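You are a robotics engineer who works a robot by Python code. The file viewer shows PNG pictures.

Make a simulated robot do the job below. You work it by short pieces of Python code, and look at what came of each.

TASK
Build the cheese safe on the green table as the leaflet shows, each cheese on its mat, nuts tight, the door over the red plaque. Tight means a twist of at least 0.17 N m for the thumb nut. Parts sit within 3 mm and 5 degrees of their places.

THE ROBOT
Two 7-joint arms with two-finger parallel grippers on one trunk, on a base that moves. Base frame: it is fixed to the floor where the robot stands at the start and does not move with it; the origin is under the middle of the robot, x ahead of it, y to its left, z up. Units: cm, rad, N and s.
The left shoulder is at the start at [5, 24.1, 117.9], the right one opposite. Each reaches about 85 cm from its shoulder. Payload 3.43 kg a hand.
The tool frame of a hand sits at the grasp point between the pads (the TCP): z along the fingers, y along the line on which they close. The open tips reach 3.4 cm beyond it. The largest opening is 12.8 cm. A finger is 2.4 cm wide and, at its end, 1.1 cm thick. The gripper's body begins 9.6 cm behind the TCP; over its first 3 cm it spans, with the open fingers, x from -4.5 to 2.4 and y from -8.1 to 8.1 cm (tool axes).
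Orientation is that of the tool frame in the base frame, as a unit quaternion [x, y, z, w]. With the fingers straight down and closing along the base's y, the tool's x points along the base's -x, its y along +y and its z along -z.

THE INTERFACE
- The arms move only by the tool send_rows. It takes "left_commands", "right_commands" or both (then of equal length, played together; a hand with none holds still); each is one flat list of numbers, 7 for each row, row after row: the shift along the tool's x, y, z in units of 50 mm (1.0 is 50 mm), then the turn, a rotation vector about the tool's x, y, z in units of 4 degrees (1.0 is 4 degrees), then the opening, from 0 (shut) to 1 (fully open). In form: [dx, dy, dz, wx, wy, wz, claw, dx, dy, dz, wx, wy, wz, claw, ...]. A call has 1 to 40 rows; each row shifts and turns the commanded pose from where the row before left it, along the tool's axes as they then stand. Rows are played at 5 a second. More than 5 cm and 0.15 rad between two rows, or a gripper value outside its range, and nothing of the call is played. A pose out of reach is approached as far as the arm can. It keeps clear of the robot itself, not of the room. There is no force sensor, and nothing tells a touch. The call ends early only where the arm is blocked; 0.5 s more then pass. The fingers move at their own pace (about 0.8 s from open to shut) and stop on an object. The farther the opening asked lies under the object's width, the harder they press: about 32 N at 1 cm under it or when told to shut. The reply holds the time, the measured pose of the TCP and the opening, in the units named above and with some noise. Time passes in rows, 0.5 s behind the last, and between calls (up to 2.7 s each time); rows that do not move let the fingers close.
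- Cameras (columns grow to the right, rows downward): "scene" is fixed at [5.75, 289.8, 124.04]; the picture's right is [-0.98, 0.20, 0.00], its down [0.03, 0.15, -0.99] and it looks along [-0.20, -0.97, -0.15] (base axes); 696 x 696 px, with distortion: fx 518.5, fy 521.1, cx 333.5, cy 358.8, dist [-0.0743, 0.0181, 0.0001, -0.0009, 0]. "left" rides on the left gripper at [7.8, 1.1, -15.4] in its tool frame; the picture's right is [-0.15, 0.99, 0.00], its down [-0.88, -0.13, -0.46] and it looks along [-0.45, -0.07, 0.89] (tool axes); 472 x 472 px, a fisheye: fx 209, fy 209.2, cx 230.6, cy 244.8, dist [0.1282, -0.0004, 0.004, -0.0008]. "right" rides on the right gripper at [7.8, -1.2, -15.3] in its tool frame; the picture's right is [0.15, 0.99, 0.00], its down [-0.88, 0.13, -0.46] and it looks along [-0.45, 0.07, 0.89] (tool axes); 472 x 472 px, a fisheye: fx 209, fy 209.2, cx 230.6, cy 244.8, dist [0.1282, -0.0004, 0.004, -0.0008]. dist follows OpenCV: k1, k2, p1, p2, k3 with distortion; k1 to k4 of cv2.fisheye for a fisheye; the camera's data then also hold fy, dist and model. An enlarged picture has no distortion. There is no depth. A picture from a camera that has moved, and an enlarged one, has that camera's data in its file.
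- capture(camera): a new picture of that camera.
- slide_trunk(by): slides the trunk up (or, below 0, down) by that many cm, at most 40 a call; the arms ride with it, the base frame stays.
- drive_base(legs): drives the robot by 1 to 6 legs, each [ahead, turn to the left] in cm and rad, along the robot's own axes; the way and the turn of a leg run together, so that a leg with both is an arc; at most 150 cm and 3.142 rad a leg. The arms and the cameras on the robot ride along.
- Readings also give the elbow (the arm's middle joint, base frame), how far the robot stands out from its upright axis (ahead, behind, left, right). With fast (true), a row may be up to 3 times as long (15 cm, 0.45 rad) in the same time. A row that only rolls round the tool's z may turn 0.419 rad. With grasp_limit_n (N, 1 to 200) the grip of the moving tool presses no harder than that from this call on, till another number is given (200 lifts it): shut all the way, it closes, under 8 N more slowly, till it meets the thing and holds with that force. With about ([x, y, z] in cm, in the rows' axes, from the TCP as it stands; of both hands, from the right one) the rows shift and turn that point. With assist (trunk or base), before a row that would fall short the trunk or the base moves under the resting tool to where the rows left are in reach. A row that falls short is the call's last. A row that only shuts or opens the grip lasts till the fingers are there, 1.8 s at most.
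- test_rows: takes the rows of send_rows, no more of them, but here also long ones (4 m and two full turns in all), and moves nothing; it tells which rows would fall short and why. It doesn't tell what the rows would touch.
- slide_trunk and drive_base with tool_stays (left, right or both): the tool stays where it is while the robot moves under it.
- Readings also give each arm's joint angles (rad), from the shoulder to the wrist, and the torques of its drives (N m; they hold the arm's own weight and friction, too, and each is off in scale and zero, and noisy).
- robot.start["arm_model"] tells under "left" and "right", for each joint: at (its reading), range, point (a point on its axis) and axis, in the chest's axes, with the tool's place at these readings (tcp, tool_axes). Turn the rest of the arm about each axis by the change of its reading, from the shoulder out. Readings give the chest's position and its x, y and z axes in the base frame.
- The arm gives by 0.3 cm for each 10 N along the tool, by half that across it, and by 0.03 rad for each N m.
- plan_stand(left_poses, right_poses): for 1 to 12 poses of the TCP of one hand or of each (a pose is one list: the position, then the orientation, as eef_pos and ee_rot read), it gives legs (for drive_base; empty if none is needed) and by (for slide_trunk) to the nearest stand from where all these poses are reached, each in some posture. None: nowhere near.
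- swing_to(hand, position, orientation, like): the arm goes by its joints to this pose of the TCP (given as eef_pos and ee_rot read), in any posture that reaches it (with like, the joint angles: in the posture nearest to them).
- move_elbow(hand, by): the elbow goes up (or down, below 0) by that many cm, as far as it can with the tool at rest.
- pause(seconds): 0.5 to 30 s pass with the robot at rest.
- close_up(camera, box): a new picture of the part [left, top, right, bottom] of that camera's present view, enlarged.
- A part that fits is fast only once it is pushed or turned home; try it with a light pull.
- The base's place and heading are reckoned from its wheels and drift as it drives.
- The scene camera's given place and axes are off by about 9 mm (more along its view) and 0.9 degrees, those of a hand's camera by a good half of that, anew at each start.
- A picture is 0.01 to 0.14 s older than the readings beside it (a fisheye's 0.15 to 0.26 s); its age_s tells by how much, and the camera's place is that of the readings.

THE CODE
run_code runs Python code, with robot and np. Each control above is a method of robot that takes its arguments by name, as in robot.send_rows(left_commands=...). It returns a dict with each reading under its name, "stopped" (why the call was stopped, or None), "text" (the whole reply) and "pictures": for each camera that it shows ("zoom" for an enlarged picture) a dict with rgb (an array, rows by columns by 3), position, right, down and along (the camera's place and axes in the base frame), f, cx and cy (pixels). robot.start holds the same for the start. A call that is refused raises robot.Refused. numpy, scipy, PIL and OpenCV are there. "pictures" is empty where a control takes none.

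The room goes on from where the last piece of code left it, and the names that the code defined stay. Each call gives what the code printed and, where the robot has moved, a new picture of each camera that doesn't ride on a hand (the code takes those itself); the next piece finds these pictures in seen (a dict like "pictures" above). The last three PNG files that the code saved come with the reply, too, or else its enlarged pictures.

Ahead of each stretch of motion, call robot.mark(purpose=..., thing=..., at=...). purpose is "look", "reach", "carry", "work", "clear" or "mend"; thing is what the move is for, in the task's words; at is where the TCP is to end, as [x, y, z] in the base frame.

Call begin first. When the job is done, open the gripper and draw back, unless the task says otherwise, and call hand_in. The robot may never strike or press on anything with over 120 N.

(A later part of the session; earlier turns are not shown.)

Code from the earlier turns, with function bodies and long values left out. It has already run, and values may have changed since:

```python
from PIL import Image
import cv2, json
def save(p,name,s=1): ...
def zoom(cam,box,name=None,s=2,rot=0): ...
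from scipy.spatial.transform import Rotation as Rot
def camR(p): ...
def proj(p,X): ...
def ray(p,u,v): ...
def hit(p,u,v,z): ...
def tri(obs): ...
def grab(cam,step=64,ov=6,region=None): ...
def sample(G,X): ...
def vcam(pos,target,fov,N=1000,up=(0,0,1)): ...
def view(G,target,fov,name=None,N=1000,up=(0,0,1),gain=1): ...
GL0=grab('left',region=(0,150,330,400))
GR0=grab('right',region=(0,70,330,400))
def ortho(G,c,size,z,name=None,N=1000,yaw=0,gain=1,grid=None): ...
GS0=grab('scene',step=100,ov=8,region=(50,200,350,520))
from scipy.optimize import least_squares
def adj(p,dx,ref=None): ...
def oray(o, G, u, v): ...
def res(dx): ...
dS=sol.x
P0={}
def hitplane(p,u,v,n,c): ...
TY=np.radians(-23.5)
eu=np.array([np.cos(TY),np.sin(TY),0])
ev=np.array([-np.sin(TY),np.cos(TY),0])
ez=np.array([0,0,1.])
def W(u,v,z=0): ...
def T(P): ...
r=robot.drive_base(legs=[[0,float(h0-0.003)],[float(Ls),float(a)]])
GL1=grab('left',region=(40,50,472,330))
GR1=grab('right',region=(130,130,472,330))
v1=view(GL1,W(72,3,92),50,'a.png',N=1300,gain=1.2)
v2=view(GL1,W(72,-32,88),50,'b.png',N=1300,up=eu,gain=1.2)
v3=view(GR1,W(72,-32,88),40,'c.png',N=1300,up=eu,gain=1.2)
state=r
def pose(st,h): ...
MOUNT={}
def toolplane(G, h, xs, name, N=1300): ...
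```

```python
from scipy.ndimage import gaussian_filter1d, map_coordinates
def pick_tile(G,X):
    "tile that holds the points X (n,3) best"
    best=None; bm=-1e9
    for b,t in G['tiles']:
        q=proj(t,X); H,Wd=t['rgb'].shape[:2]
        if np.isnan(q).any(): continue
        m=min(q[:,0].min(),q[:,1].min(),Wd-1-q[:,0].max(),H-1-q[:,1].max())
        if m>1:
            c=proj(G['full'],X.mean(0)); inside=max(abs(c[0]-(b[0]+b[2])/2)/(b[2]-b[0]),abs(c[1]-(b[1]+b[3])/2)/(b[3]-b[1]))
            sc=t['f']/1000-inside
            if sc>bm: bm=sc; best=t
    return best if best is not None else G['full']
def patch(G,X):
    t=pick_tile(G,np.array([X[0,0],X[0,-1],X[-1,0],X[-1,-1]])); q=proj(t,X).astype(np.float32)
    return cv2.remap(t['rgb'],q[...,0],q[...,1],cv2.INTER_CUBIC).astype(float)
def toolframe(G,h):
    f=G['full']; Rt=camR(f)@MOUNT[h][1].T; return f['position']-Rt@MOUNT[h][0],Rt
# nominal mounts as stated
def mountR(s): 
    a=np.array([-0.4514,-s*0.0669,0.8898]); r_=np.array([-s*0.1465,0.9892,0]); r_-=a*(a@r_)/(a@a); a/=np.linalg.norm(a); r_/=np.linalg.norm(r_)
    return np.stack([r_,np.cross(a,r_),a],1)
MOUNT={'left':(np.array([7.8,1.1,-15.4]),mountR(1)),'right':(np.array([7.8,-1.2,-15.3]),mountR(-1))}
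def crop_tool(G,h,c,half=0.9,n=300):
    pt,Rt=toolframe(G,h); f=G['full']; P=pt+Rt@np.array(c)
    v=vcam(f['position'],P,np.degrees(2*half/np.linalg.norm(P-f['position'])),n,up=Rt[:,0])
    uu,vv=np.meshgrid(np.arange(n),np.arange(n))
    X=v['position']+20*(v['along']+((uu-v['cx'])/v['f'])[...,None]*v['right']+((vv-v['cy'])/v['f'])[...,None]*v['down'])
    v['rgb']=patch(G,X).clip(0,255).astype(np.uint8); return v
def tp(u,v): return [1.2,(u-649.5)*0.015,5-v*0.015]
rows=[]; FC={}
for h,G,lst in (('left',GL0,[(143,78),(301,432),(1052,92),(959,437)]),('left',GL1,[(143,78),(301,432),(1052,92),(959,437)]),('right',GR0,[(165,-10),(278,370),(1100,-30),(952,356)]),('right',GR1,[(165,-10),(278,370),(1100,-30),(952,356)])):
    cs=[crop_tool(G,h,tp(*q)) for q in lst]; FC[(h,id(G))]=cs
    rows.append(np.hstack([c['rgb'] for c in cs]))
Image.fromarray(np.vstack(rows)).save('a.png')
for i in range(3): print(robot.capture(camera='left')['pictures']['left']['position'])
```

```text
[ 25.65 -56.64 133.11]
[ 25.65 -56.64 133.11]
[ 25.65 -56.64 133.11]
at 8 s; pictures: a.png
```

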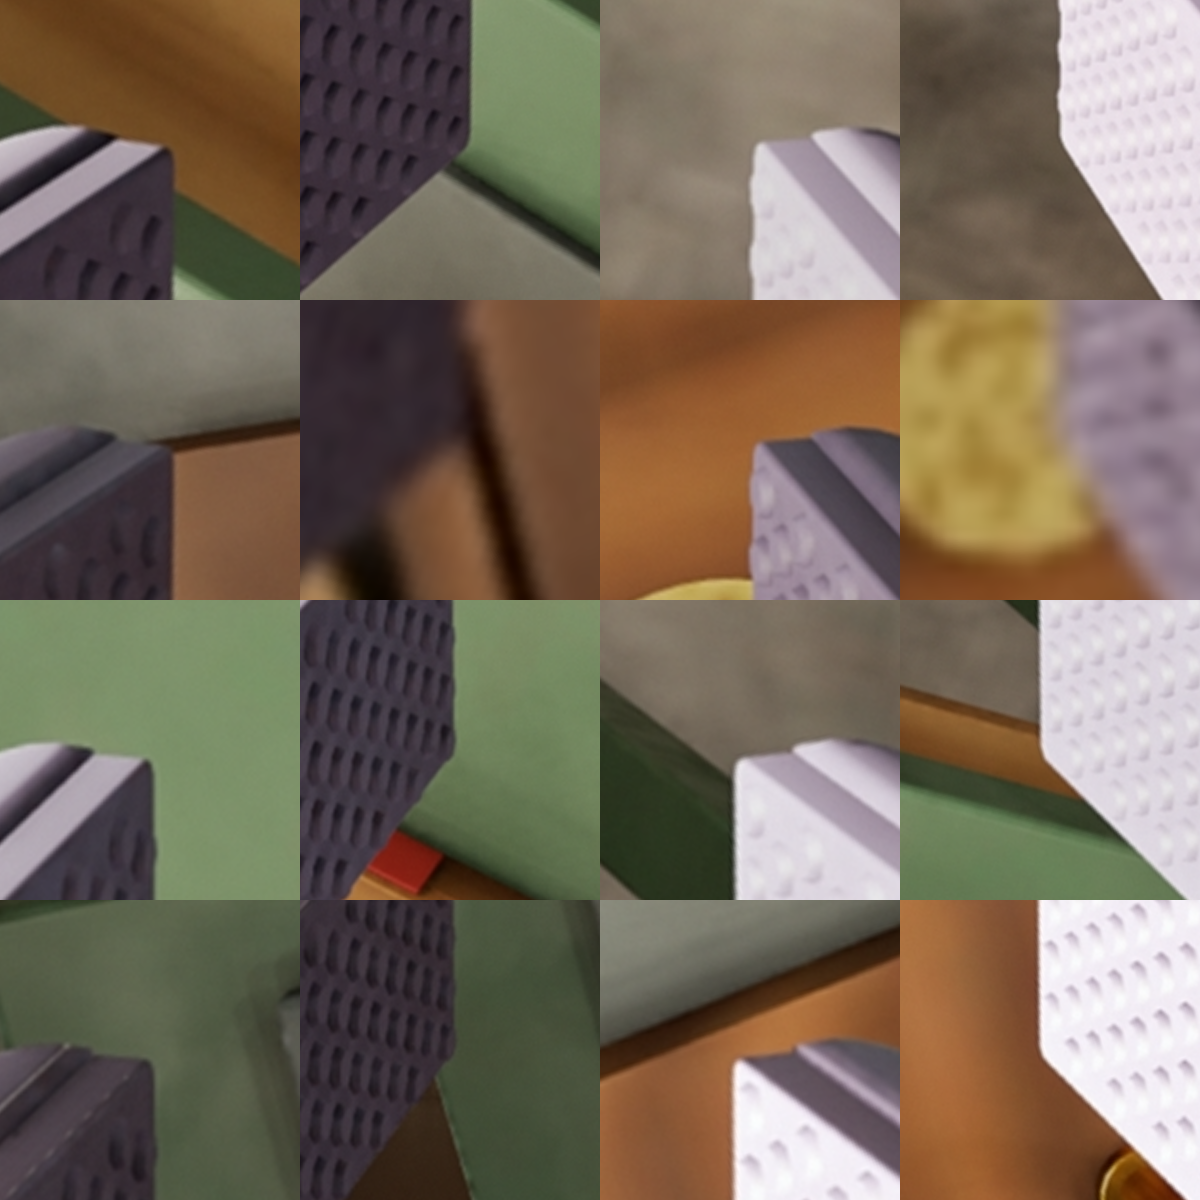

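```python
def setcam(p,pos,R):
    q=dict(p); q['position']=np.array(pos,float); q['right'],q['down'],q['along']=R[:,0].copy(),R[:,1].copy(),R[:,2].copy(); return q
def fixG(G,pos,R):
    o=dict(G); o['full']=setcam(G['full'],pos,R); o['tiles']=[(b,setcam(t,pos,R)) for b,t in G['tiles']]; return o
def edge_pts(G,Ps,Ts,search,length=0.15,minq=2.0,pol=0,sig=1.2,near=0.0):
    "Ps points, Ts tangents; returns (index, found point, strength); search in cm, across the edge"
    out=[]; C=G['full']['position']
    for i,(P,t) in enumerate(zip(Ps,Ts)):
        d=P-C; D=np.linalg.norm(d); d/=D; n=np.cross(d,t); 
        if np.linalg.norm(n)<1e-3: continue
        n/=np.linalg.norm(n); st=D/2500; k=int(search/st)+6
        s=np.arange(-k,k+1)*st; a=np.linspace(-length,length,7)
        X=P+a[:,None,None]*t+s[None,:,None]*n
        im=patch(G,X).mean(0); g=gaussian_filter1d(im,sig*2,axis=0,order=1)
        m=np.linalg.norm(g,axis=1) if pol==0 else np.maximum(pol*g.sum(1)/1.7,0)
        w=m*np.exp(-near*(s/search)**2); w[:5]=0; w[-5:]=0; j=int(np.argmax(w))
        if j<=5 or j>=len(s)-6 or m[j]<minq*0.5: continue
        den=m[j-1]-2*m[j]+m[j+1]; o=np.clip(0.5*(m[j-1]-m[j+1])/den,-1,1) if den<0 else 0
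        out.append((i,P+n*(s[j]+o*st),m[j]))
    return out
def camray(G,X):
    d=camR(G['full']).T@(X-G['full']['position']); return d/np.linalg.norm(d)
def mount_from(h,x): return MOUNT[h][0]+x[:3],Rot.from_rotvec(x[3:6]).as_matrix()@MOUNT[h][1]
# first fit from the picked points
def tray(h,u,v):
    m={'left':(np.array([7.77,1.0,-15.425])),'right':np.array([7.855,-1.2,-15.32])}[h]
    d=np.array(tp(u,v))-m; return MOUNT[h][1].T@d/np.linalg.norm(d)
PK={'left':dict(c=[((1.18,-6.4,3.4),(143,66)),((-1.18,-6.4,3.4),(301,428)),((1.18,6.4,3.4),(1052,85)),((-1.18,6.4,3.4),(959,435))],s=[(113,975),(322,976),(829,977),(1035,977)]),
    'right':dict(c=[((-1.18,-6.4,3.4),(278,366)),((-1.18,6.4,3.4),(952,354)),((1.18,-6.4,3.4),(164,-14)),((1.18,6.4,3.4),(1100,-40))],s=[(174,891),(384,889),(902,885),(1117,883)])}
def res0(x):
    r=[]
    for k,h in enumerate(('left','right')):
        p,R=mount_from(h,x[6*k:6*k+6])
        for X,q in PK[h]['c']:
            d=np.array(X)-p; r+=list((d/np.linalg.norm(d)-R@tray(h,*q))/0.003)
        for y,q in zip((-x[14],-x[15],x[15],x[14]),PK[h]['s']):
            d=np.array([x[12],y,x[13]])-p; r+=list((d/np.linalg.norm(d)-R@tray(h,*q))/0.002)
        r+=list(x[6*k:6*k+3]/0.5)+list(x[6*k+3:6*k+6]/0.008)
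    return np.array(r)
s0=least_squares(res0,np.r_[np.zeros(12),2,-10,6,3]); x=s0.x; print(x[:3],np.degrees(x[3:6]),x[6:9],np.degrees(x[9:12]),x[12:],s0.cost)
xf=np.r_[x,1.18,3.4,6.4]
def fing_edges(w,zt,g):
    E=[]
    for s in (-1,1):
        E+=[((w,s*g,-6.5),(w,s*g,2.9),22),((-w,s*g,-4.5),(-w,s*g,2.9),18),((-w+.2,s*g,zt),(w-.2,s*g,zt),8)]
    return E
for it in range(2):
    OBS=[]
    for k,h in enumerate(('left','right')):
        for G in ((GL0,GL1) if k==0 else (GR0,GR1)):
            Gt=fixG(G,*mount_from(h,xf[6*k:6*k+6]))
            for j,(A,B,n) in enumerate(fing_edges(*xf[16:19])):
                A=np.array(A);B=np.array(B); t=(B-A)/np.linalg.norm(B-A)
                for i,X,q in edge_pts(Gt,A+np.linspace(0,1,n)[:,None]*(B-A),[t]*n,0.09 if it==0 else 0.06,length=0.12,near=1):
                    OBS.append((k,j,camray(Gt,X)))
    def res1(x):
        r=[]; E=fing_edges(*x[16:19]); M=[mount_from(h,x[6*k:6*k+6]) for k,h in enumerate(('left','right'))]
        for k,j,d in OBS:
            p,R=M[k]; n=np.cross(np.array(E[j][0])-p,np.array(E[j][1])-p); r.append(n@(R@d)/np.linalg.norm(n)/0.0008)
        for k,h in enumerate(('left','right')):
            p,R=M[k]
            for y,q in zip((-x[14],-x[15],x[15],x[14]),PK[h]['s']):
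                d=np.array([x[12],y,x[13]])-p; r+=list((d/np.linalg.norm(d)-R@tray(h,*q))/0.002)
            r+=list(x[6*k:6*k+3]/0.5)+list(x[6*k+3:6*k+6]/0.008)
        return np.r_[r,(x[16]-1.19)/0.02,(x[17]-3.4)/0.04,(x[18]-6.4)/0.02]
    s1=least_squares(res1,xf,loss='soft_l1'); xf=s1.x; x=xf
    print(len(OBS),x[:3],np.degrees(x[3:6]),x[6:9],np.degrees(x[9:12]),x[12:],s1.cost)
    rr=res1(xf)[:len(OBS)]
    for k in (0,1): print([ (round(float(np.median([a for a,o in zip(rr,OBS) if o[:2]==(k,j)])),1),round(float(np.std([a for a,o in zip(rr,OBS) if o[:2]==(k,j)])),1)) for j in range(6)])
cov=np.linalg.inv(s1.jac.T@s1.jac); print(np.sqrt(np.diag(cov))[:12]*np.tile([10,10,10,57.3,57.3,57.3],2))
```

```text
[-0.43  0.47  0.68] [-0.11 -0.02 -0.27] [-0.47  0.42 -0.22] [-0.06 -0.16  0.37] [  2.36 -10.32   5.26   2.89] 3.6306260477580894
384 [-0.52  0.45  0.57] [-0.25  0.31 -0.32] [-0.57  0.42 -0.32] [-0.08  0.15  0.4 ] [  2.3  -10.4    5.24   2.88   1.18   3.4    6.4 ] 42.22994983198436
[(-0.0, 1.2), (0.1, 0.2), (-0.1, 1.1), (0.1, 0.3), (-0.2, 0.2), (-0.1, 0.2)]
[(-0.1, 0.3), (0.0, 0.6), (-0.0, 0.2), (-0.1, 0.6), (0.2, 0.1), (-0.0, 0.2)]
384 [-0.53  0.45  0.57] [-0.23  0.34 -0.3 ] [-0.57  0.42 -0.32] [-0.07  0.17  0.39] [  2.29 -10.39   5.25   2.89   1.18   3.4    6.4 ] 30.392543899322778
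[(-0.1, 0.2), (0.1, 0.2), (-0.1, 0.9), (0.1, 0.3), (-0.2, 0.2), (-0.1, 0.2)]
[(0.0, 0.4), (-0.0, 0.6), (-0.1, 0.2), (-0.1, 0.6), (0.1, 0.1), (-0.0, 0.2)]
[0.24 0.16 0.7  0.03 0.03 0.05 0.24 0.15 0.72 0.03 0.04 0.04]
at 8 s; pictures: none, as the robot has not moved
```

```python
CAL={'left':xf[:6].copy(),'right':xf[6:12].copy()}
def calp(p,h,tool=None):
    if tool is None:
        Rt=camR(p)@MOUNT[h][1].T; pt=p['position']-Rt@MOUNT[h][0]
    else: pt,Rt=tool
    m,Rm=mount_from(h,CAL[h]); return pt+Rt@m,Rt@Rm
def calG(G,h,tool=None): return fixG(G,*calp(G['full'],h,tool))
def calv(v,G,h):
    "virtual picture made from raw G -> corrected"
    p,R=calp(G['full'],h); D=R@camR(G['full']).T
    return setcam(v,p,D@camR(v))
v1c,v2c,v3c=calv(v1,GL1,'left'),calv(v2,GL1,'left'),calv(v3,GR1,'right')
Q={}
for k,a,b in [('FRt',(984,644),(599,617)),('FLt',(133,725),(134,858)),('BLt',(228,271),(195,472)),('FRf',(988,895),(986,832)),('FLf',(391,932),(524,996)),('BLf',(426,567),(537,651)),('rimFL',(310,998),(465,1068)),('rimFR',(1077,960),(1063,879)),('hole',(1272,988),(1240,860)),('matR',(794,705),(817,689))]:
    X,e=tri([(v2c,*a),(v3c,*b)]); Q[k]=X; X0,e0=tri([(v2,*a),(v3,*b)]); print(k,T(X),e,T(X0),e0)
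```

```text
FRt [ 63.17 -42.9  102.13] [0.04, 0.04] [ 62.52 -43.34 102.21] [0.44, 0.44]
FLt [ 63.34 -20.12 102.02] [0.04, 0.04] [ 63.01 -19.93 101.55] [0.49, 0.49]
BLt [ 79.94 -20.29 102.12] [0.03, 0.03] [ 79.13 -20.77 102.35] [0.61, 0.61]
FRf [ 63.17 -42.84  83.42] [0.03, 0.03] [ 62.51 -43.38  83.67] [0.4, 0.4]
FLf [ 63.21 -20.3   83.57] [0.04, 0.04] [ 62.77 -20.46  83.18] [0.48, 0.48]
BLf [ 79.99 -20.2   83.36] [0.06, 0.06] [ 79.26 -20.74  83.61] [0.62, 0.62]
rimFL [ 60.64 -17.57  84.21] [0.02, 0.02] [ 60.24 -17.58  83.63] [0.45, 0.45]
rimFR [ 60.6  -45.53  83.52] [0.05, 0.05] [ 59.93 -46.08  83.8 ] [0.39, 0.39]
hole [ 59.27 -51.54  83.69] [0.04, 0.04] [ 58.55 -52.1   84.13] [0.35, 0.35]
matR [ 71.3  -36.31  83.66] [0.03, 0.03] [ 70.6  -36.85  83.94] [0.49, 0.49]
at 8 s; pictures: none, as the robot has not moved
```

```python
for k,a,b in [('C1',(840,926),(384,829)),('C2',(768,942),(368,898)),('A1',(429,1004),(277,1228)),('A2',(461,951),(262,1193)),('A3',(354,987),(238,1290)),('D',(883,793),(317,792)),('matBR',(1128,893),(470,565)),('or',(634,812),(220,976))]:
    X,e=tri([(v1c,*a),(v3c,*b)]); Q[k]=X; print(k,T(X),e)
def above(p,u,v,X):
    d=ray(p,u,v); s=(X[:2]-p['position'][:2])@d[:2]/(d[:2]@d[:2]); return p['position']+s*d
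print(T(above(v1c,872,644,Q['C1'])),T(above(v1c,787,660,Q['C2'])),T(above(v1c,381,724,Q['A1'])),T(above(v1c,421,663,Q['A2'])),T(above(v1c,294,706,Q['A3'])),T(above(v1c,919,519,Q['D'])))
GL1c=calG(GL1,'left'); GR1c=calG(GR1,'right')
o1=ortho(GL1c,W(70,3),40,98.3,'a.png',N=1200,yaw=TY,gain=1.2)
o2=ortho(GL1c,W(72,-72),44,83.7,None,N=800,yaw=TY,gain=1.2); o3=ortho(GR1c,W(66,-70),44,83.7,None,N=800,yaw=TY,gain=1.2)
Image.fromarray(np.hstack([o2['rgb'],o3['rgb']])).save('b.png')
```

```text
C1 [75.17 -8.63 82.42] [0.1, 0.1]
C2 [71.84 -7.67 82.31] [0.09, 0.09]
A1 [57.   -3.21 82.48] [0.08, 0.08]
A2 [59.48 -0.32 81.44] [0.27, 0.27]
A3 [54.55 -0.8  82.57] [0.02, 0.02]
D [80.05 -3.53 83.36] [1.37, 1.37]
matBR [ 88.41 -13.68  82.16] [0.04, 0.04]
or [69.53  0.73 84.58] [0.1, 0.1]
[75.2  -8.65 99.05] [71.88 -7.7  98.93] [57.04 -3.22 98.83] [59.75 -0.41 98.64] [54.58 -0.8  98.97] [ 80.81  -4.22 100.49]
at 8 s; pictures: a.png, b.png
```

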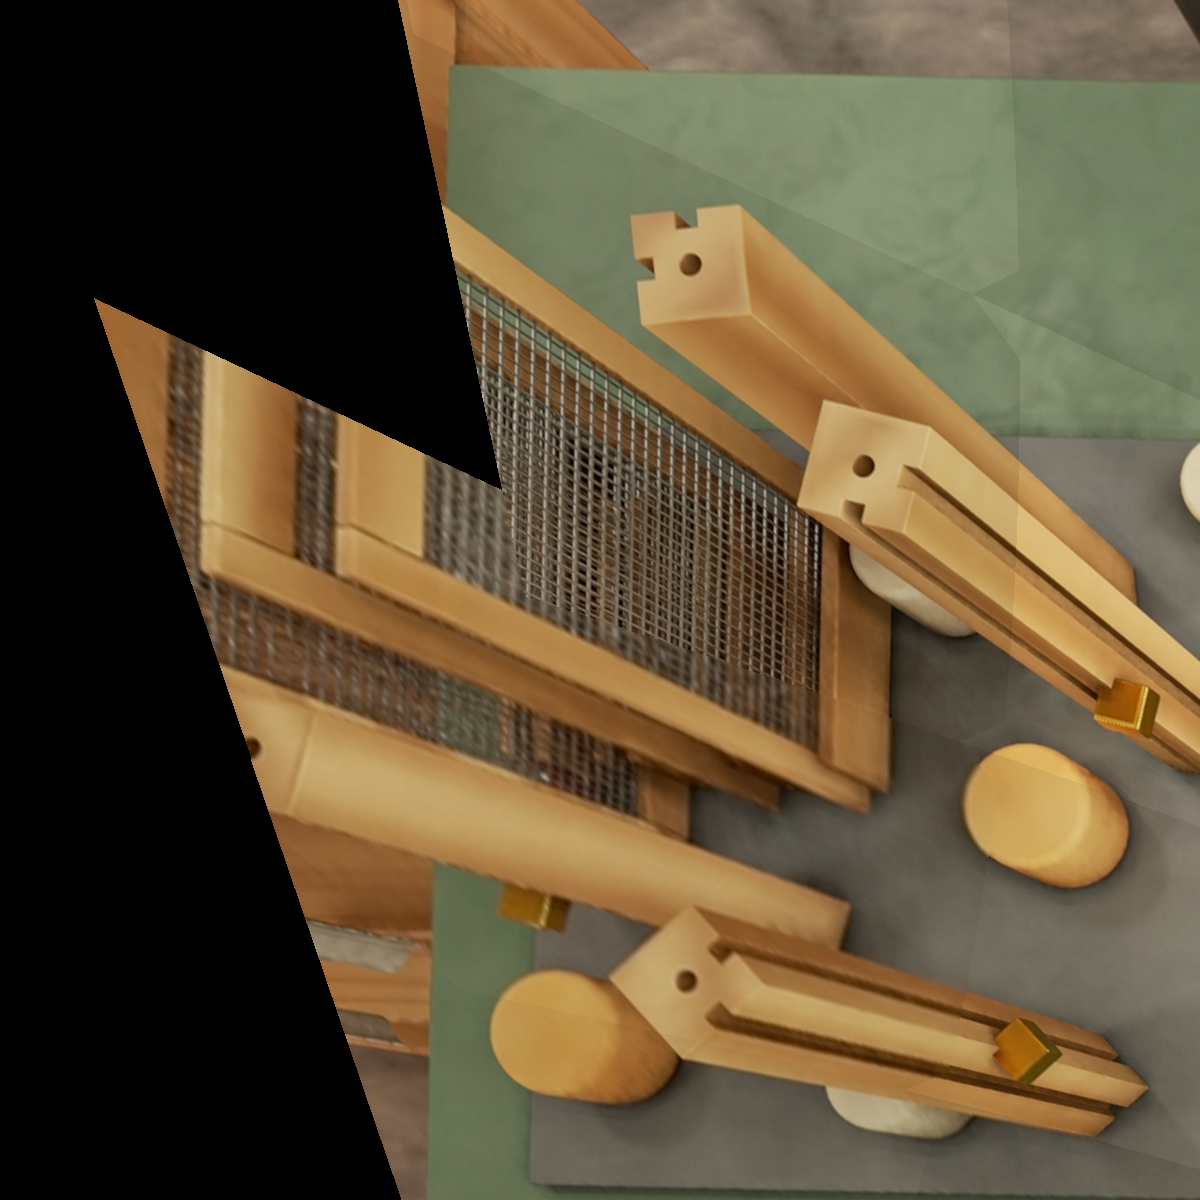

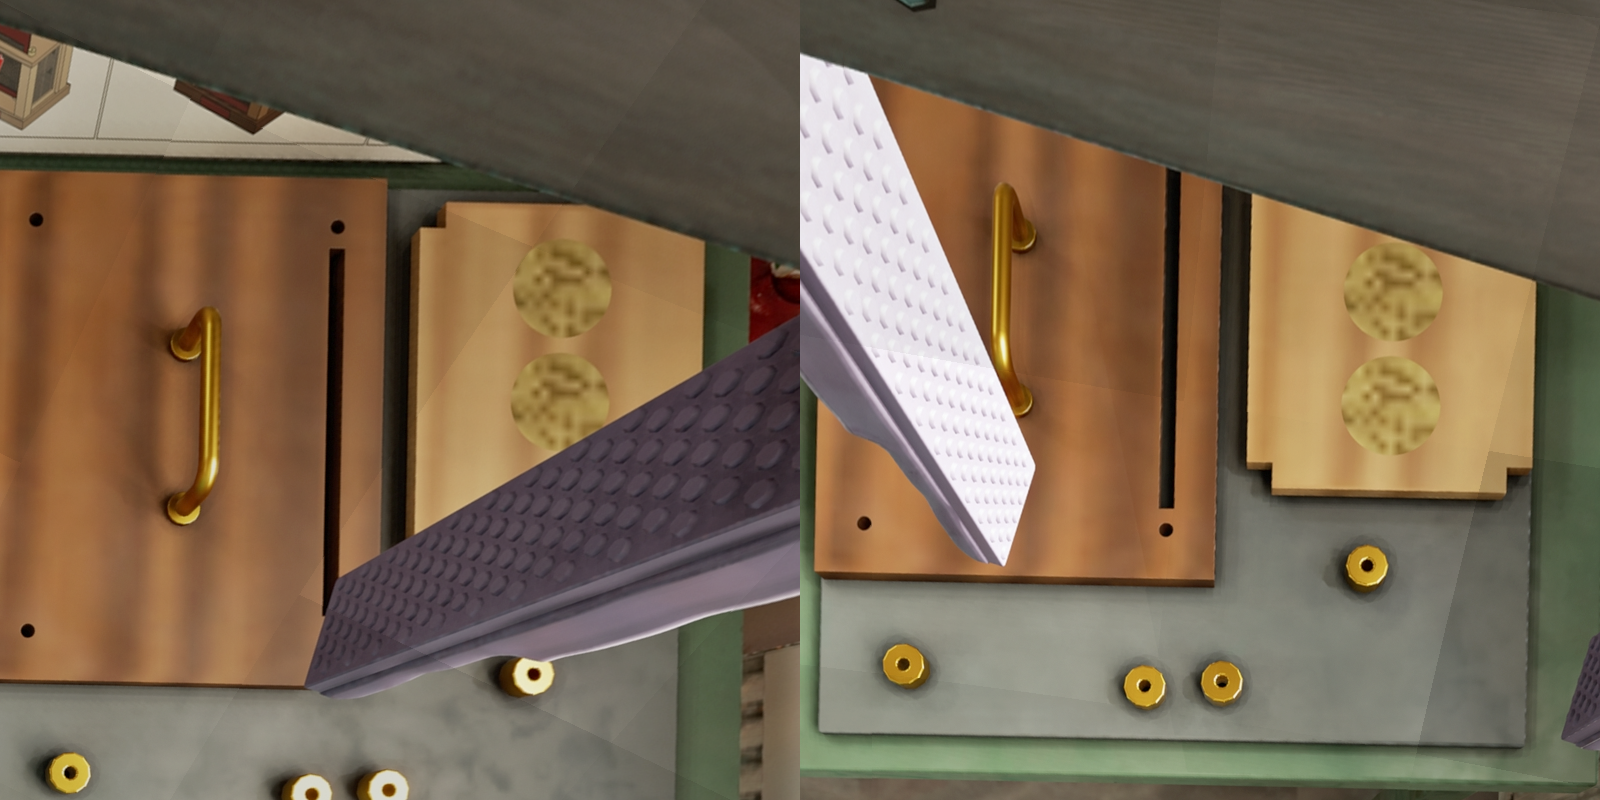

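```python
def zoomat(cam,P,half,calib=True):
    "sharp picture about the point P; half in px of the plain picture"
    full=robot.capture(camera=cam)['pictures'][cam]
    if cam=='scene': fc=adj(full,dS)
    else: fc=setcam(full,*calp(full,cam))
    c=proj(fc,np.asarray(P,float)); N=full['rgb'].shape[0]
    b=[max(0,c[0]-half),max(0,c[1]-half),min(N,c[0]+half),min(N,c[1]+half)]
    z=robot.close_up(camera=cam,box=[int(round(x)) for x in b])['pictures']['zoom']
    return setcam(z,fc['position'],camR(fc))
va=view(GS0,P0['roofFR']+np.array([5,0,0]),3.6,'a.png',N=1200,gain=1.3)
zr=zoomat('right',W(64,-80,83),38); save(zr,'b.png',2.5)
zl=zoomat('left',W(78,-76,83),30); save(zl,'c.png',2.5)
```

```text
at 8 s; pictures: a.png, b.png, c.png
```

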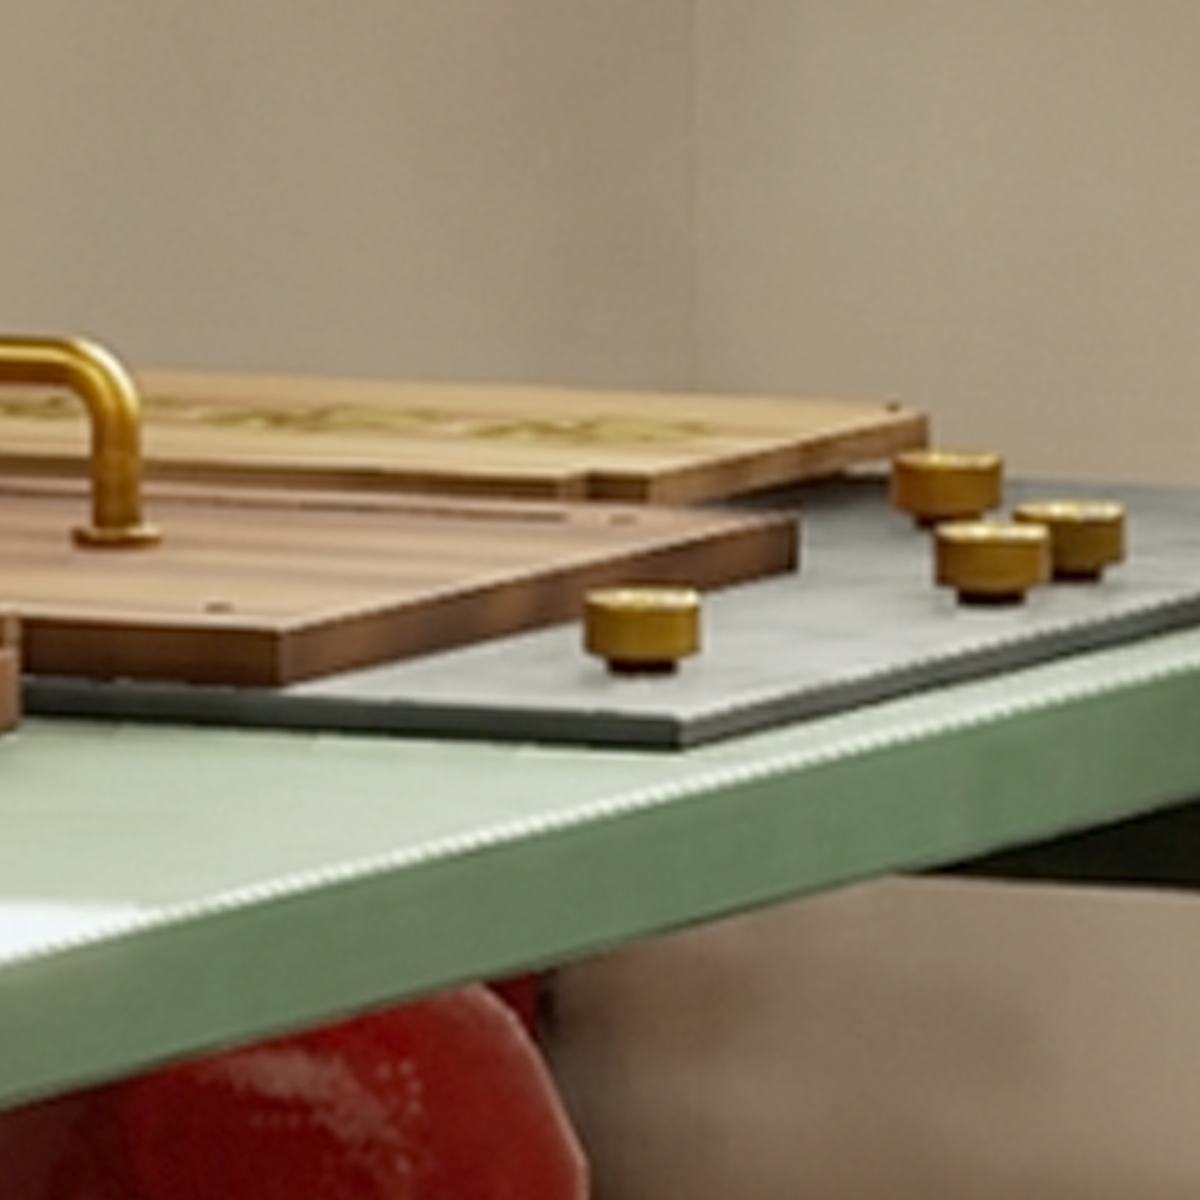

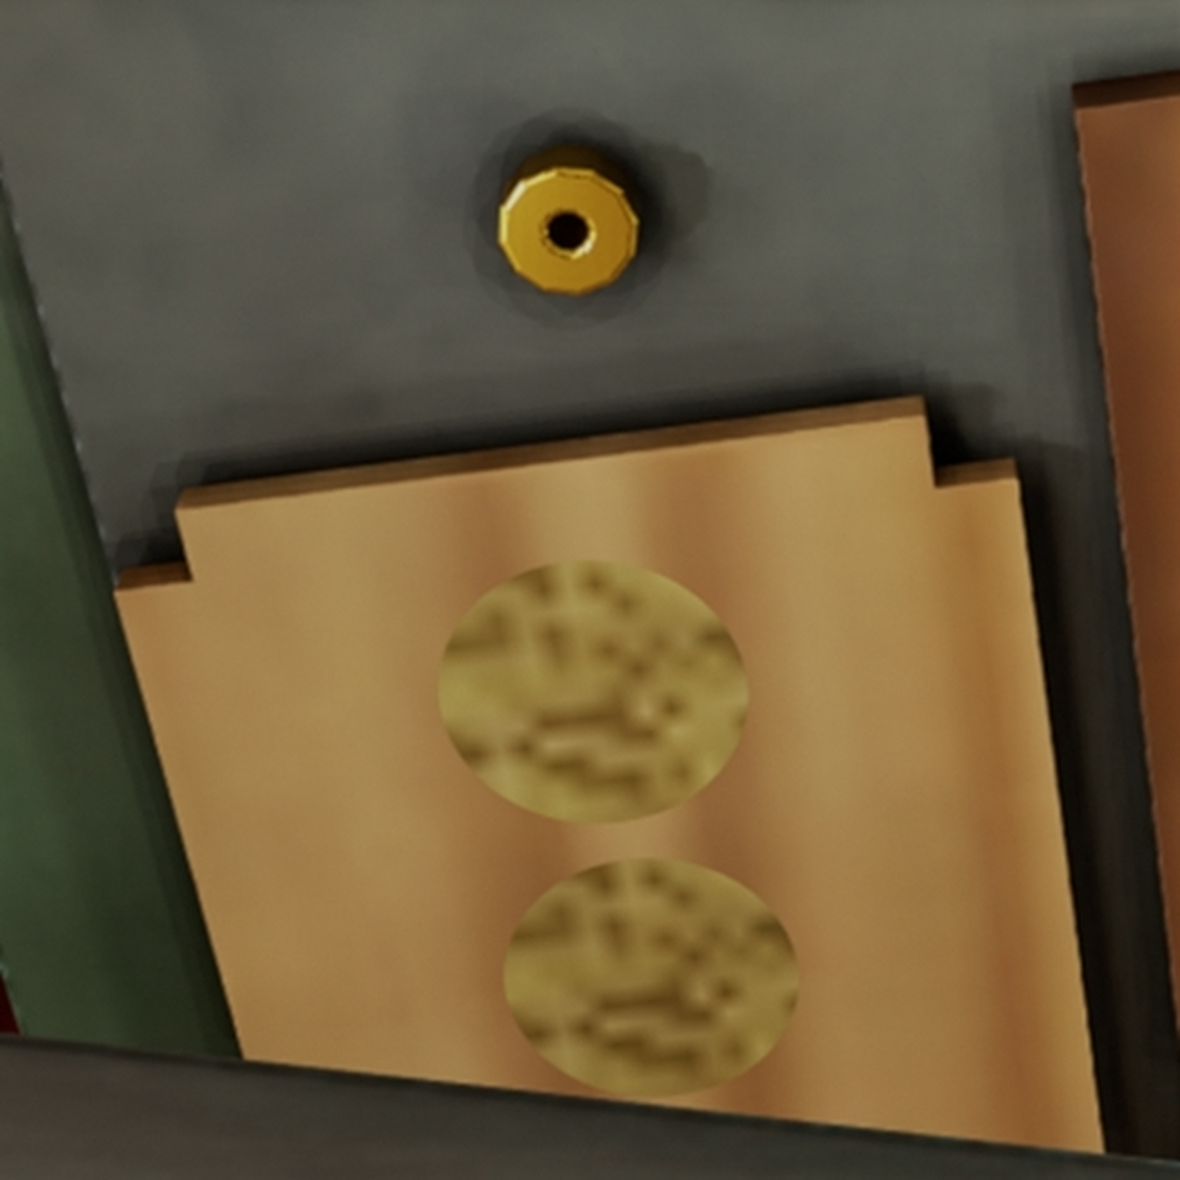

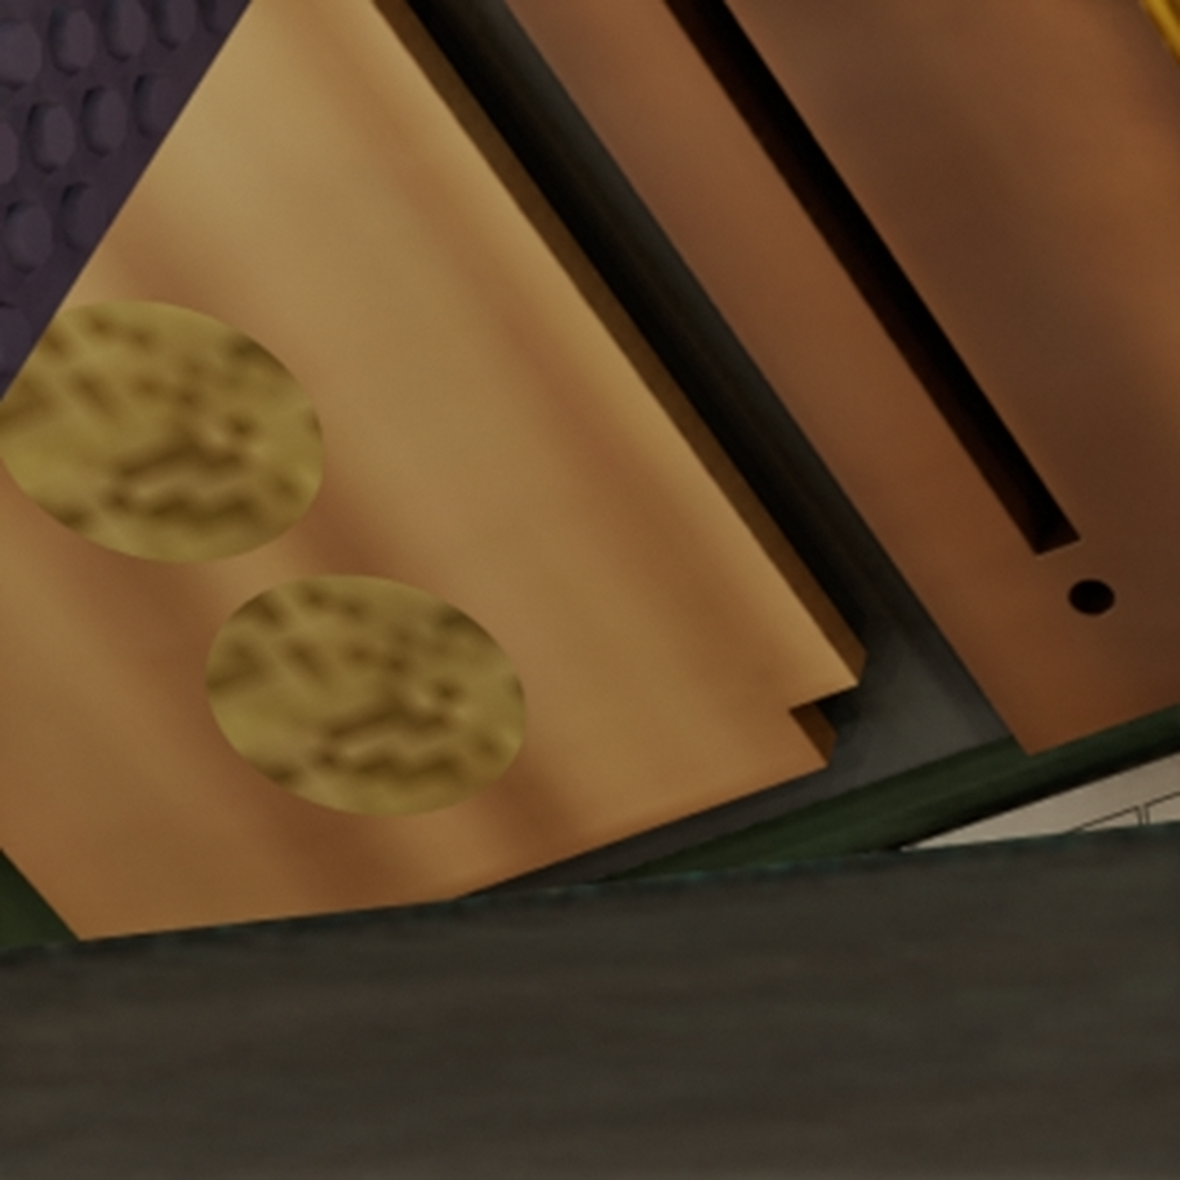

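```python
from scipy.spatial.transform import Slerp
RT=np.stack([eu,ev,ez],1)
def down(psi,lean=None):
    "fingers down, the tool's x (camera side) at psi degrees in the table's axes"
    a=np.radians(psi); x=np.cos(a)*eu+np.sin(a)*ev; z=-ez
    R=np.stack([x,np.cross(z,x),z],1)
    return R if lean is None else Rot.from_rotvec(lean).as_matrix()@R
def psi_of(R): x=T(R[:,0]); return np.degrees(np.arctan2(x[1],x[0]))
def rv(R): return Rot.from_matrix(R).as_rotvec()
def Rv(w): return Rot.from_rotvec(w).as_matrix()
CMD={h:[*pose(state,h),1.0] for h in ('left','right')}
def dense(start,wps,vmax,wmax,blend):
    "polyline by cost (rows), corners rounded"
    P=[start[0]];Rs=[start[1]];O=[start[2]];C=[0]
    for w in wps:
        p=np.array(w['p'],float) if w.get('p') is not None else P[-1]; R=w['R'] if w.get('R') is not None else Rs[-1]; o=w.get('o',O[-1])
        ang=rv(Rs[-1].T@R); pure=abs(ang[2])>0.999*np.linalg.norm(ang)
        c=max(np.linalg.norm(p-P[-1])/w.get('v',vmax),np.linalg.norm(ang)/w.get('w',wmax),w.get('n',0),1e-3)
        P.append(p);Rs.append(R);O.append(o);C.append(C[-1]+c)
    return np.array(P),Rs,np.array(O),np.array(C)
def plan(start,wps,vmax=4.0,wmax=0.135,blend=2.0,n=None):
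    P,Rs,O,C=dense(start,wps,vmax,wmax,blend)
    tot=C[-1]+blend; N=n or max(1,int(np.ceil(tot-1e-6)))
    sl=Slerp(C,Rot.from_matrix(Rs)); out=[]
    for i in range(1,N+1):
        t=i*tot/N; ts=np.clip(np.linspace(t-blend,t,21),0,C[-1])
        p=np.array([np.interp(ts,C,P[:,k]).mean() for k in range(3)]); R=sl(ts).mean().as_matrix(); o=float(np.interp(ts,C,O).mean())
        out.append((p,R,o))
    return out
def to_rows(start,path):
    rows=[]; p,R=start[0],start[1]
    for q,S,o in path:
        rows+=[*(R.T@(q-p)/5),*(np.degrees(rv(R.T@S))/4),float(np.clip(o,0,1))]; p,R=q,S
    return [float(x) for x in rows]
LOG=[]
def report(st,hs=('left','right')):
    for h in hs:
        p,R=pose(st,h); print(h,'T',T(p),'psi %.1f'%psi_of(R),'open',st[h+'_opening'],'| err',T(p-CMD[h][0]),'deg',np.degrees(T(rv(R@CMD[h][1].T))),'q',st[h+'_joint angles'],'tau',st[h+'_joint torques'])
def send(paths,quiet=False,**kw):
    global state
    n=len(next(iter(paths.values())))
    for a in range(0,n,40):
        args={h+'_commands':to_rows(CMD[h],p[a:a+40]) for h,p in paths.items()}
        state=robot.send_rows(**args,**kw)
        for h,p in paths.items(): CMD[h]=list(p[a:a+40][-1])
        LOG.append((state['clock'],{h:list(CMD[h]) for h in CMD},{k:v for k,v in state.items() if k not in('pictures','text')}))
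        extra={k:v for k,v in state.items() if k not in robot.start}
        if state['stopped'] or extra: print('STOP',state['stopped'],extra); report(state,paths); return False
    if not quiet: print('t',state['clock'],'rows',n,'chest z',state['chest position'][2]); report(state,paths)
    return True
def move(h,wps,vmax=4.0,wmax=0.135,blend=2.0,**kw): return send({h:plan(CMD[h],wps,vmax,wmax,blend)},**kw)
def test(h,poses,start=None):
    st=start or CMD[h]; t=robot.test_rows(**{h+'_commands':to_rows(st,[(p,R,st[2]) for p,R in poses])}); print(t['text']); return t
def mark(purpose,thing,p): robot.mark(purpose=purpose,thing=thing,at=[round(float(x),1) for x in p])
GL=GL1c
for nm,(u,v) in dict(A=(358,682),B=(404,462),C=(813,627),D=(862,514)).items(): print(nm,T(hit(v1c,u,v,98.9)))
t=test('left',[(W(57.5,-1,110),down(129)),(W(57.5,-1,97.4),down(129)),(W(57.5,-1,118),down(129)),(W(63.2,-20.2,118),down(180)),(W(63.2,-20.2,98.4),down(180)),(W(63.2,-20.2,108),down(180)),
  (W(65,13.5,108),down(192)),(W(65,13.5,97.4),down(192)),(W(65,13.5,118),down(192)),(W(79.9,-42.9,118),down(180)),(W(79.9,-42.9,98.4),down(180))])
print(t.keys())
```

```text
A [57.14 -0.59 98.9 ]
B [64.75 13.69 98.9 ]
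C [73.97 -6.45 98.9 ]
D [80.58 -0.78 98.9 ]
left hand would fall short: row 1, 2, 3, 4, 10, 11 (row 1: joint 6 at its end (1 is at the shoulder); short by 8.2 cm and 0.105 rad; another posture of the arm reaches the last pose; with assist the robot looks for a place from which the rows are in reach)
dict_keys(['stopped', 'text', 'left hand would fall short', 'pictures'])
at 8 s; pictures: scene
```

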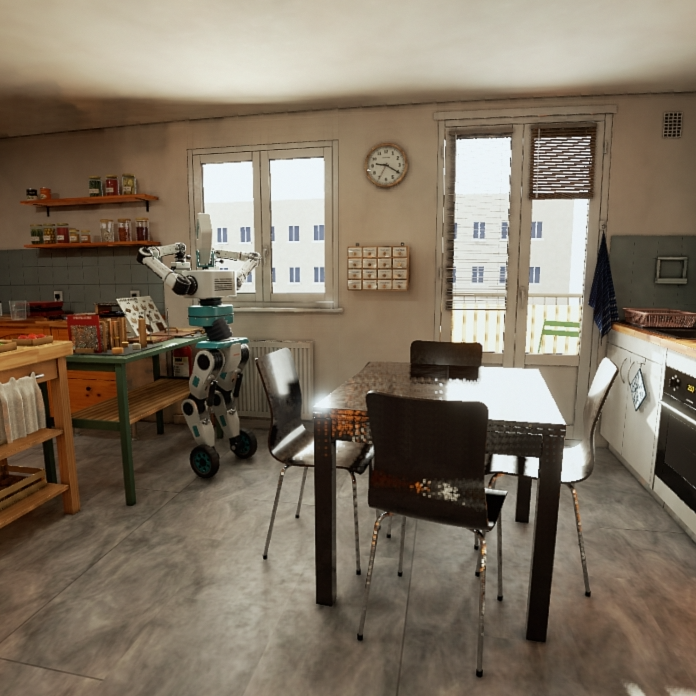

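```python
AM=robot.start['arm_model']
ARM={}
for h in AM:
    m=AM[h]; ax=np.array(m['axis']); ax/=np.linalg.norm(ax,axis=1)[:,None]
    U,S,Vt=np.linalg.svd(np.array(m['tool_axes']).T)
    ARM[h]=dict(at=np.array(m['at']),pt=np.array(m['point']),ax=ax,rng=np.array(m['range']),tcp=np.array(m['tcp']),R=U@Vt)
def rod(a,t):
    K=np.array([[0,-a[2],a[1]],[a[2],0,-a[0]],[-a[1],a[0],0]]); return np.eye(3)+np.sin(t)*K+(1-np.cos(t))*K@K
def fk(h,q,full=False):
    A=ARM[h]; R=np.eye(3); t=np.zeros(3); pts=[]; axs=[]
    for i in range(7):
        pts.append(R@A['pt'][i]+t); axs.append(R@A['ax'][i])
        Ri=rod(A['ax'][i],q[i]-A['at'][i]); t=t+R@(A['pt'][i]-Ri@A['pt'][i]); R=R@Ri
    p=R@A['tcp']+t; Rt=R@A['R']
    return (p,Rt,np.array(pts),np.array(axs)) if full else (p,Rt)
def chest(st=None):
    st=st or state; return np.array(st['chest position'],float),np.array(st['chest axes']).T
def chest_at(u,v,hd,z=117.9): return W(u,v,z),Rv([0,0,TY+np.radians(hd)])
def ik(h,p,R,q0,ch=None,iters=60,center=0.0):
    c,Rc=ch or chest(); pl=Rc.T@(p-c); Rl=Rc.T@R; q=np.array(q0,float); rng=ARM[h]['rng']
    for it in range(iters):
        pp,RR,pts,axs=fk(h,q,True); e=np.r_[(pl-pp)/30,rv(Rl@RR.T)]
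        if np.linalg.norm(e)<2e-4 and (center==0 or it>25): break
        J=np.vstack([np.cross(axs,pp-pts).T/30,axs.T]); free=np.ones(7)
        for k in range(2):
            Jw=J*free; Ji=Jw.T@np.linalg.inv(Jw@Jw.T+1e-4*np.eye(6)); dq=Ji@e
            if center and it<iters-8:
                mg=np.minimum(q-rng[:,0],rng[:,1]-q); g=np.where(q-rng[:,0]<rng[:,1]-q,1,-1)*np.exp(-mg/0.25)
                dq+=(np.eye(7)-Ji@Jw)@(center*g*free)
            hitl=((q<=rng[:,0]+1e-6)&(dq<0))|((q>=rng[:,1]-1e-6)&(dq>0))
            if not hitl.any(): break
            free[hitl]=0
        dq*=min(1,0.4/max(1e-9,abs(dq).max())); q=np.clip(q+dq,rng[:,0],rng[:,1])
    pp,RR,pts,axs=fk(h,q,True); err=np.linalg.norm(pl-pp)+30*np.linalg.norm(rv(Rl@RR.T))
    return q,err,np.minimum(q-rng[:,0],rng[:,1]-q),c+Rc@pts[3]
rs=np.random.RandomState(0)
def scan(h,p,R,ch=None,n=14,show=3):
    rng=ARM[h]['rng']; S=[]
    for i in range(n):
        q0=np.array(state[h+'_joint angles']) if i==0 else rs.uniform(rng[:,0],rng[:,1])
        q,e,m,el=ik(h,p,R,q0,ch,iters=70,center=0.3)
        if e<0.1 and not any(abs(q-s[0]).max()<0.5 for s in S): S.append((q,m,el))
    S.sort(key=lambda s:-s[1].min())
    for q,m,el in S[:show]: print('    q',q,'margin %.2f j%d'%(m.min(),m.argmin()+1),'elbow',T(el))
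    return S
for h in ('left','right'):
    c,Rc=chest(); p,R=fk(h,state[h+'_joint angles']); print(c+Rc@p-pose(state,h)[0],np.degrees(rv(Rc@R@pose(state,h)[1].T)))
print('chest',T(chest()[0]),'shoulders',T(chest()[0]+chest()[1]@[5,24.1,0]),T(chest()[0]+chest()[1]@[5,-24.1,0]))
for nm,p,ps_ in [('A',W(57.1,-.6,97.4),129),('Aup',W(57.1,-.6,106),129),('FLup',W(63.2,-20.2,118),180),('FL',W(63.2,-20.2,98.4),180),('BRup',W(79.9,-42.9,118),180),('BR',W(79.9,-42.9,98.4),180),('B',W(64.8,13.7,97.4),192),('D',W(80.6,-.8,97.4),185),('FRup',W(63.2,-42.9,118),180),('BLup',W(79.9,-20.2,118),180)]:
    print(nm); scan('left',p,down(ps_))
```

```text
[0.02 0.08 0.12] [-0.11  0.05  0.03]
[0.05 0.12 0.05] [-0.06 -0.07  0.09]
chest [ 24.9  -33.59 117.91] shoulders [ 36.79 -12.04 117.91] [ 22.56 -58.09 117.91]
A
    q [ 0.48  2.37 -0.78  2.48 -1.19  0.97  2.86] margin 0.03 j4 elbow [ 35.31  12.2  137.28]
    q [-0.89  1.1   1.22  2.48  1.6  -1.96 -0.09] margin 0.03 j4 elbow [ 36.34  17.89 109.56]
    q [ 1.55 -0.38  1.41  2.48  1.47  1.68  0.45] margin 0.02 j2 elbow [ 62.11 -30.03 117.49]
Aup
    q [ 1.02  2.12 -0.7   2.39  2.05 -1.62 -0.19] margin 0.12 j4 elbow [ 33.14  17.39 127.17]
    q [ 0.78  2.32 -0.61  2.39 -1.    1.4   2.83] margin 0.12 j4 elbow [ 31.26  14.26 133.49]
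    q [ 1.67 -0.34  1.14  2.39  1.15  1.81  0.43] margin 0.06 j2 elbow [ 62.45 -29.12 121.74]
FLup
    q [-0.27  2.31  0.83  2.    2.4  -1.61  1.16] margin 0.25 j2 elbow [ 50.07   6.71 138.82]
    q [-0.23  2.34  0.78  2.   -0.72  1.59 -2.01] margin 0.23 j2 elbow [ 49.33   6.4  139.55]
    q [ 2.48  0.96 -1.81  2.   -0.89  1.82 -1.78] margin 0.18 j6 elbow [ 55.69   7.57 132.86]
FL
    q [ 1.61  1.13 -1.45  2.32  1.69 -1.67  1.5 ] margin 0.19 j4 elbow [ 59.25   9.42 118.73]
    q [ 1.9   1.12 -1.77  2.32 -1.4   1.55 -1.66] margin 0.19 j4 elbow [ 58.7    9.52 122.43]
    q [-0.59  2.26  0.61  2.32  1.94 -1.13  1.37] margin 0.19 j4 elbow [ 55.88   6.3  134.18]
BRup
    q [ 2.14  0.06 -1.92  0.77  2.18 -1.78  0.97] margin 0.22 j6 elbow [ 62.1  -19.85 134.13]
    q [ 2.14  0.06 -1.91  0.77 -0.97  1.79 -2.17] margin 0.22 j6 elbow [ 62.14 -19.83 134.07]
BR
    q [ 1.78  0.24 -1.8   1.16 -1.31  1.49 -1.95] margin 0.51 j6 elbow [ 67.06 -15.78 123.82]
    q [ 1.65  0.25 -1.57  1.16  1.63 -1.62  1.21] margin 0.39 j6 elbow [ 67.56 -15.53 120.37]
B
    q [ 2.21  0.17  1.86  1.93 -2.1  -1.04 -1.34] margin 0.57 j2 elbow [ 62.45 -12.57 135.42]
    q [1.95 0.11 1.71 1.93 1.27 1.28 1.69] margin 0.51 j2 elbow [ 65.62 -15.26 129.03]
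    q [ 1.44  1.99 -1.39  1.92  1.64 -1.61  0.45] margin 0.40 j6 elbow [ 35.23  18.94 119.67]
D
    q [-0.7   1.95  0.54  1.6   1.86 -1.37  0.61] margin 0.45 j1 elbow [ 54.1   12.36 126.31]
    q [ 1.77  1.33 -1.71  1.6  -1.52  1.62 -2.49] margin 0.39 j6 elbow [ 54.26  13.61 119.44]
    q [ 2.16 -0.07  2.2   1.6   0.91  1.08  2.36] margin 0.33 j2 elbow [ 61.93 -20.34 134.16]
FRup
    q [ 2.32  0.25 -1.76  1.52 -0.85  1.63 -1.62] margin 0.37 j6 elbow [ 60.12 -13.17 138.39]
    q [ 2.24  0.26 -1.66  1.52  2.21 -1.69  1.57] margin 0.31 j6 elbow [ 61.48 -13.29 136.72]
BLup
    q [ 2.33  0.73 -2.    1.37 -1.05  1.79 -2.27] margin 0.22 j6 elbow [ 59.88   0.95 134.13]
    q [ 2.32  0.73 -1.98  1.36  2.08 -1.8   0.88] margin 0.21 j6 elbow [ 60.03   1.   133.88]
    q [-0.71  2.46  0.97  1.37  2.18 -1.71  0.82] margin 0.11 j2 elbow [ 58.66   0.37 136.17]
at 8 s; pictures: none, as the robot has not moved
```

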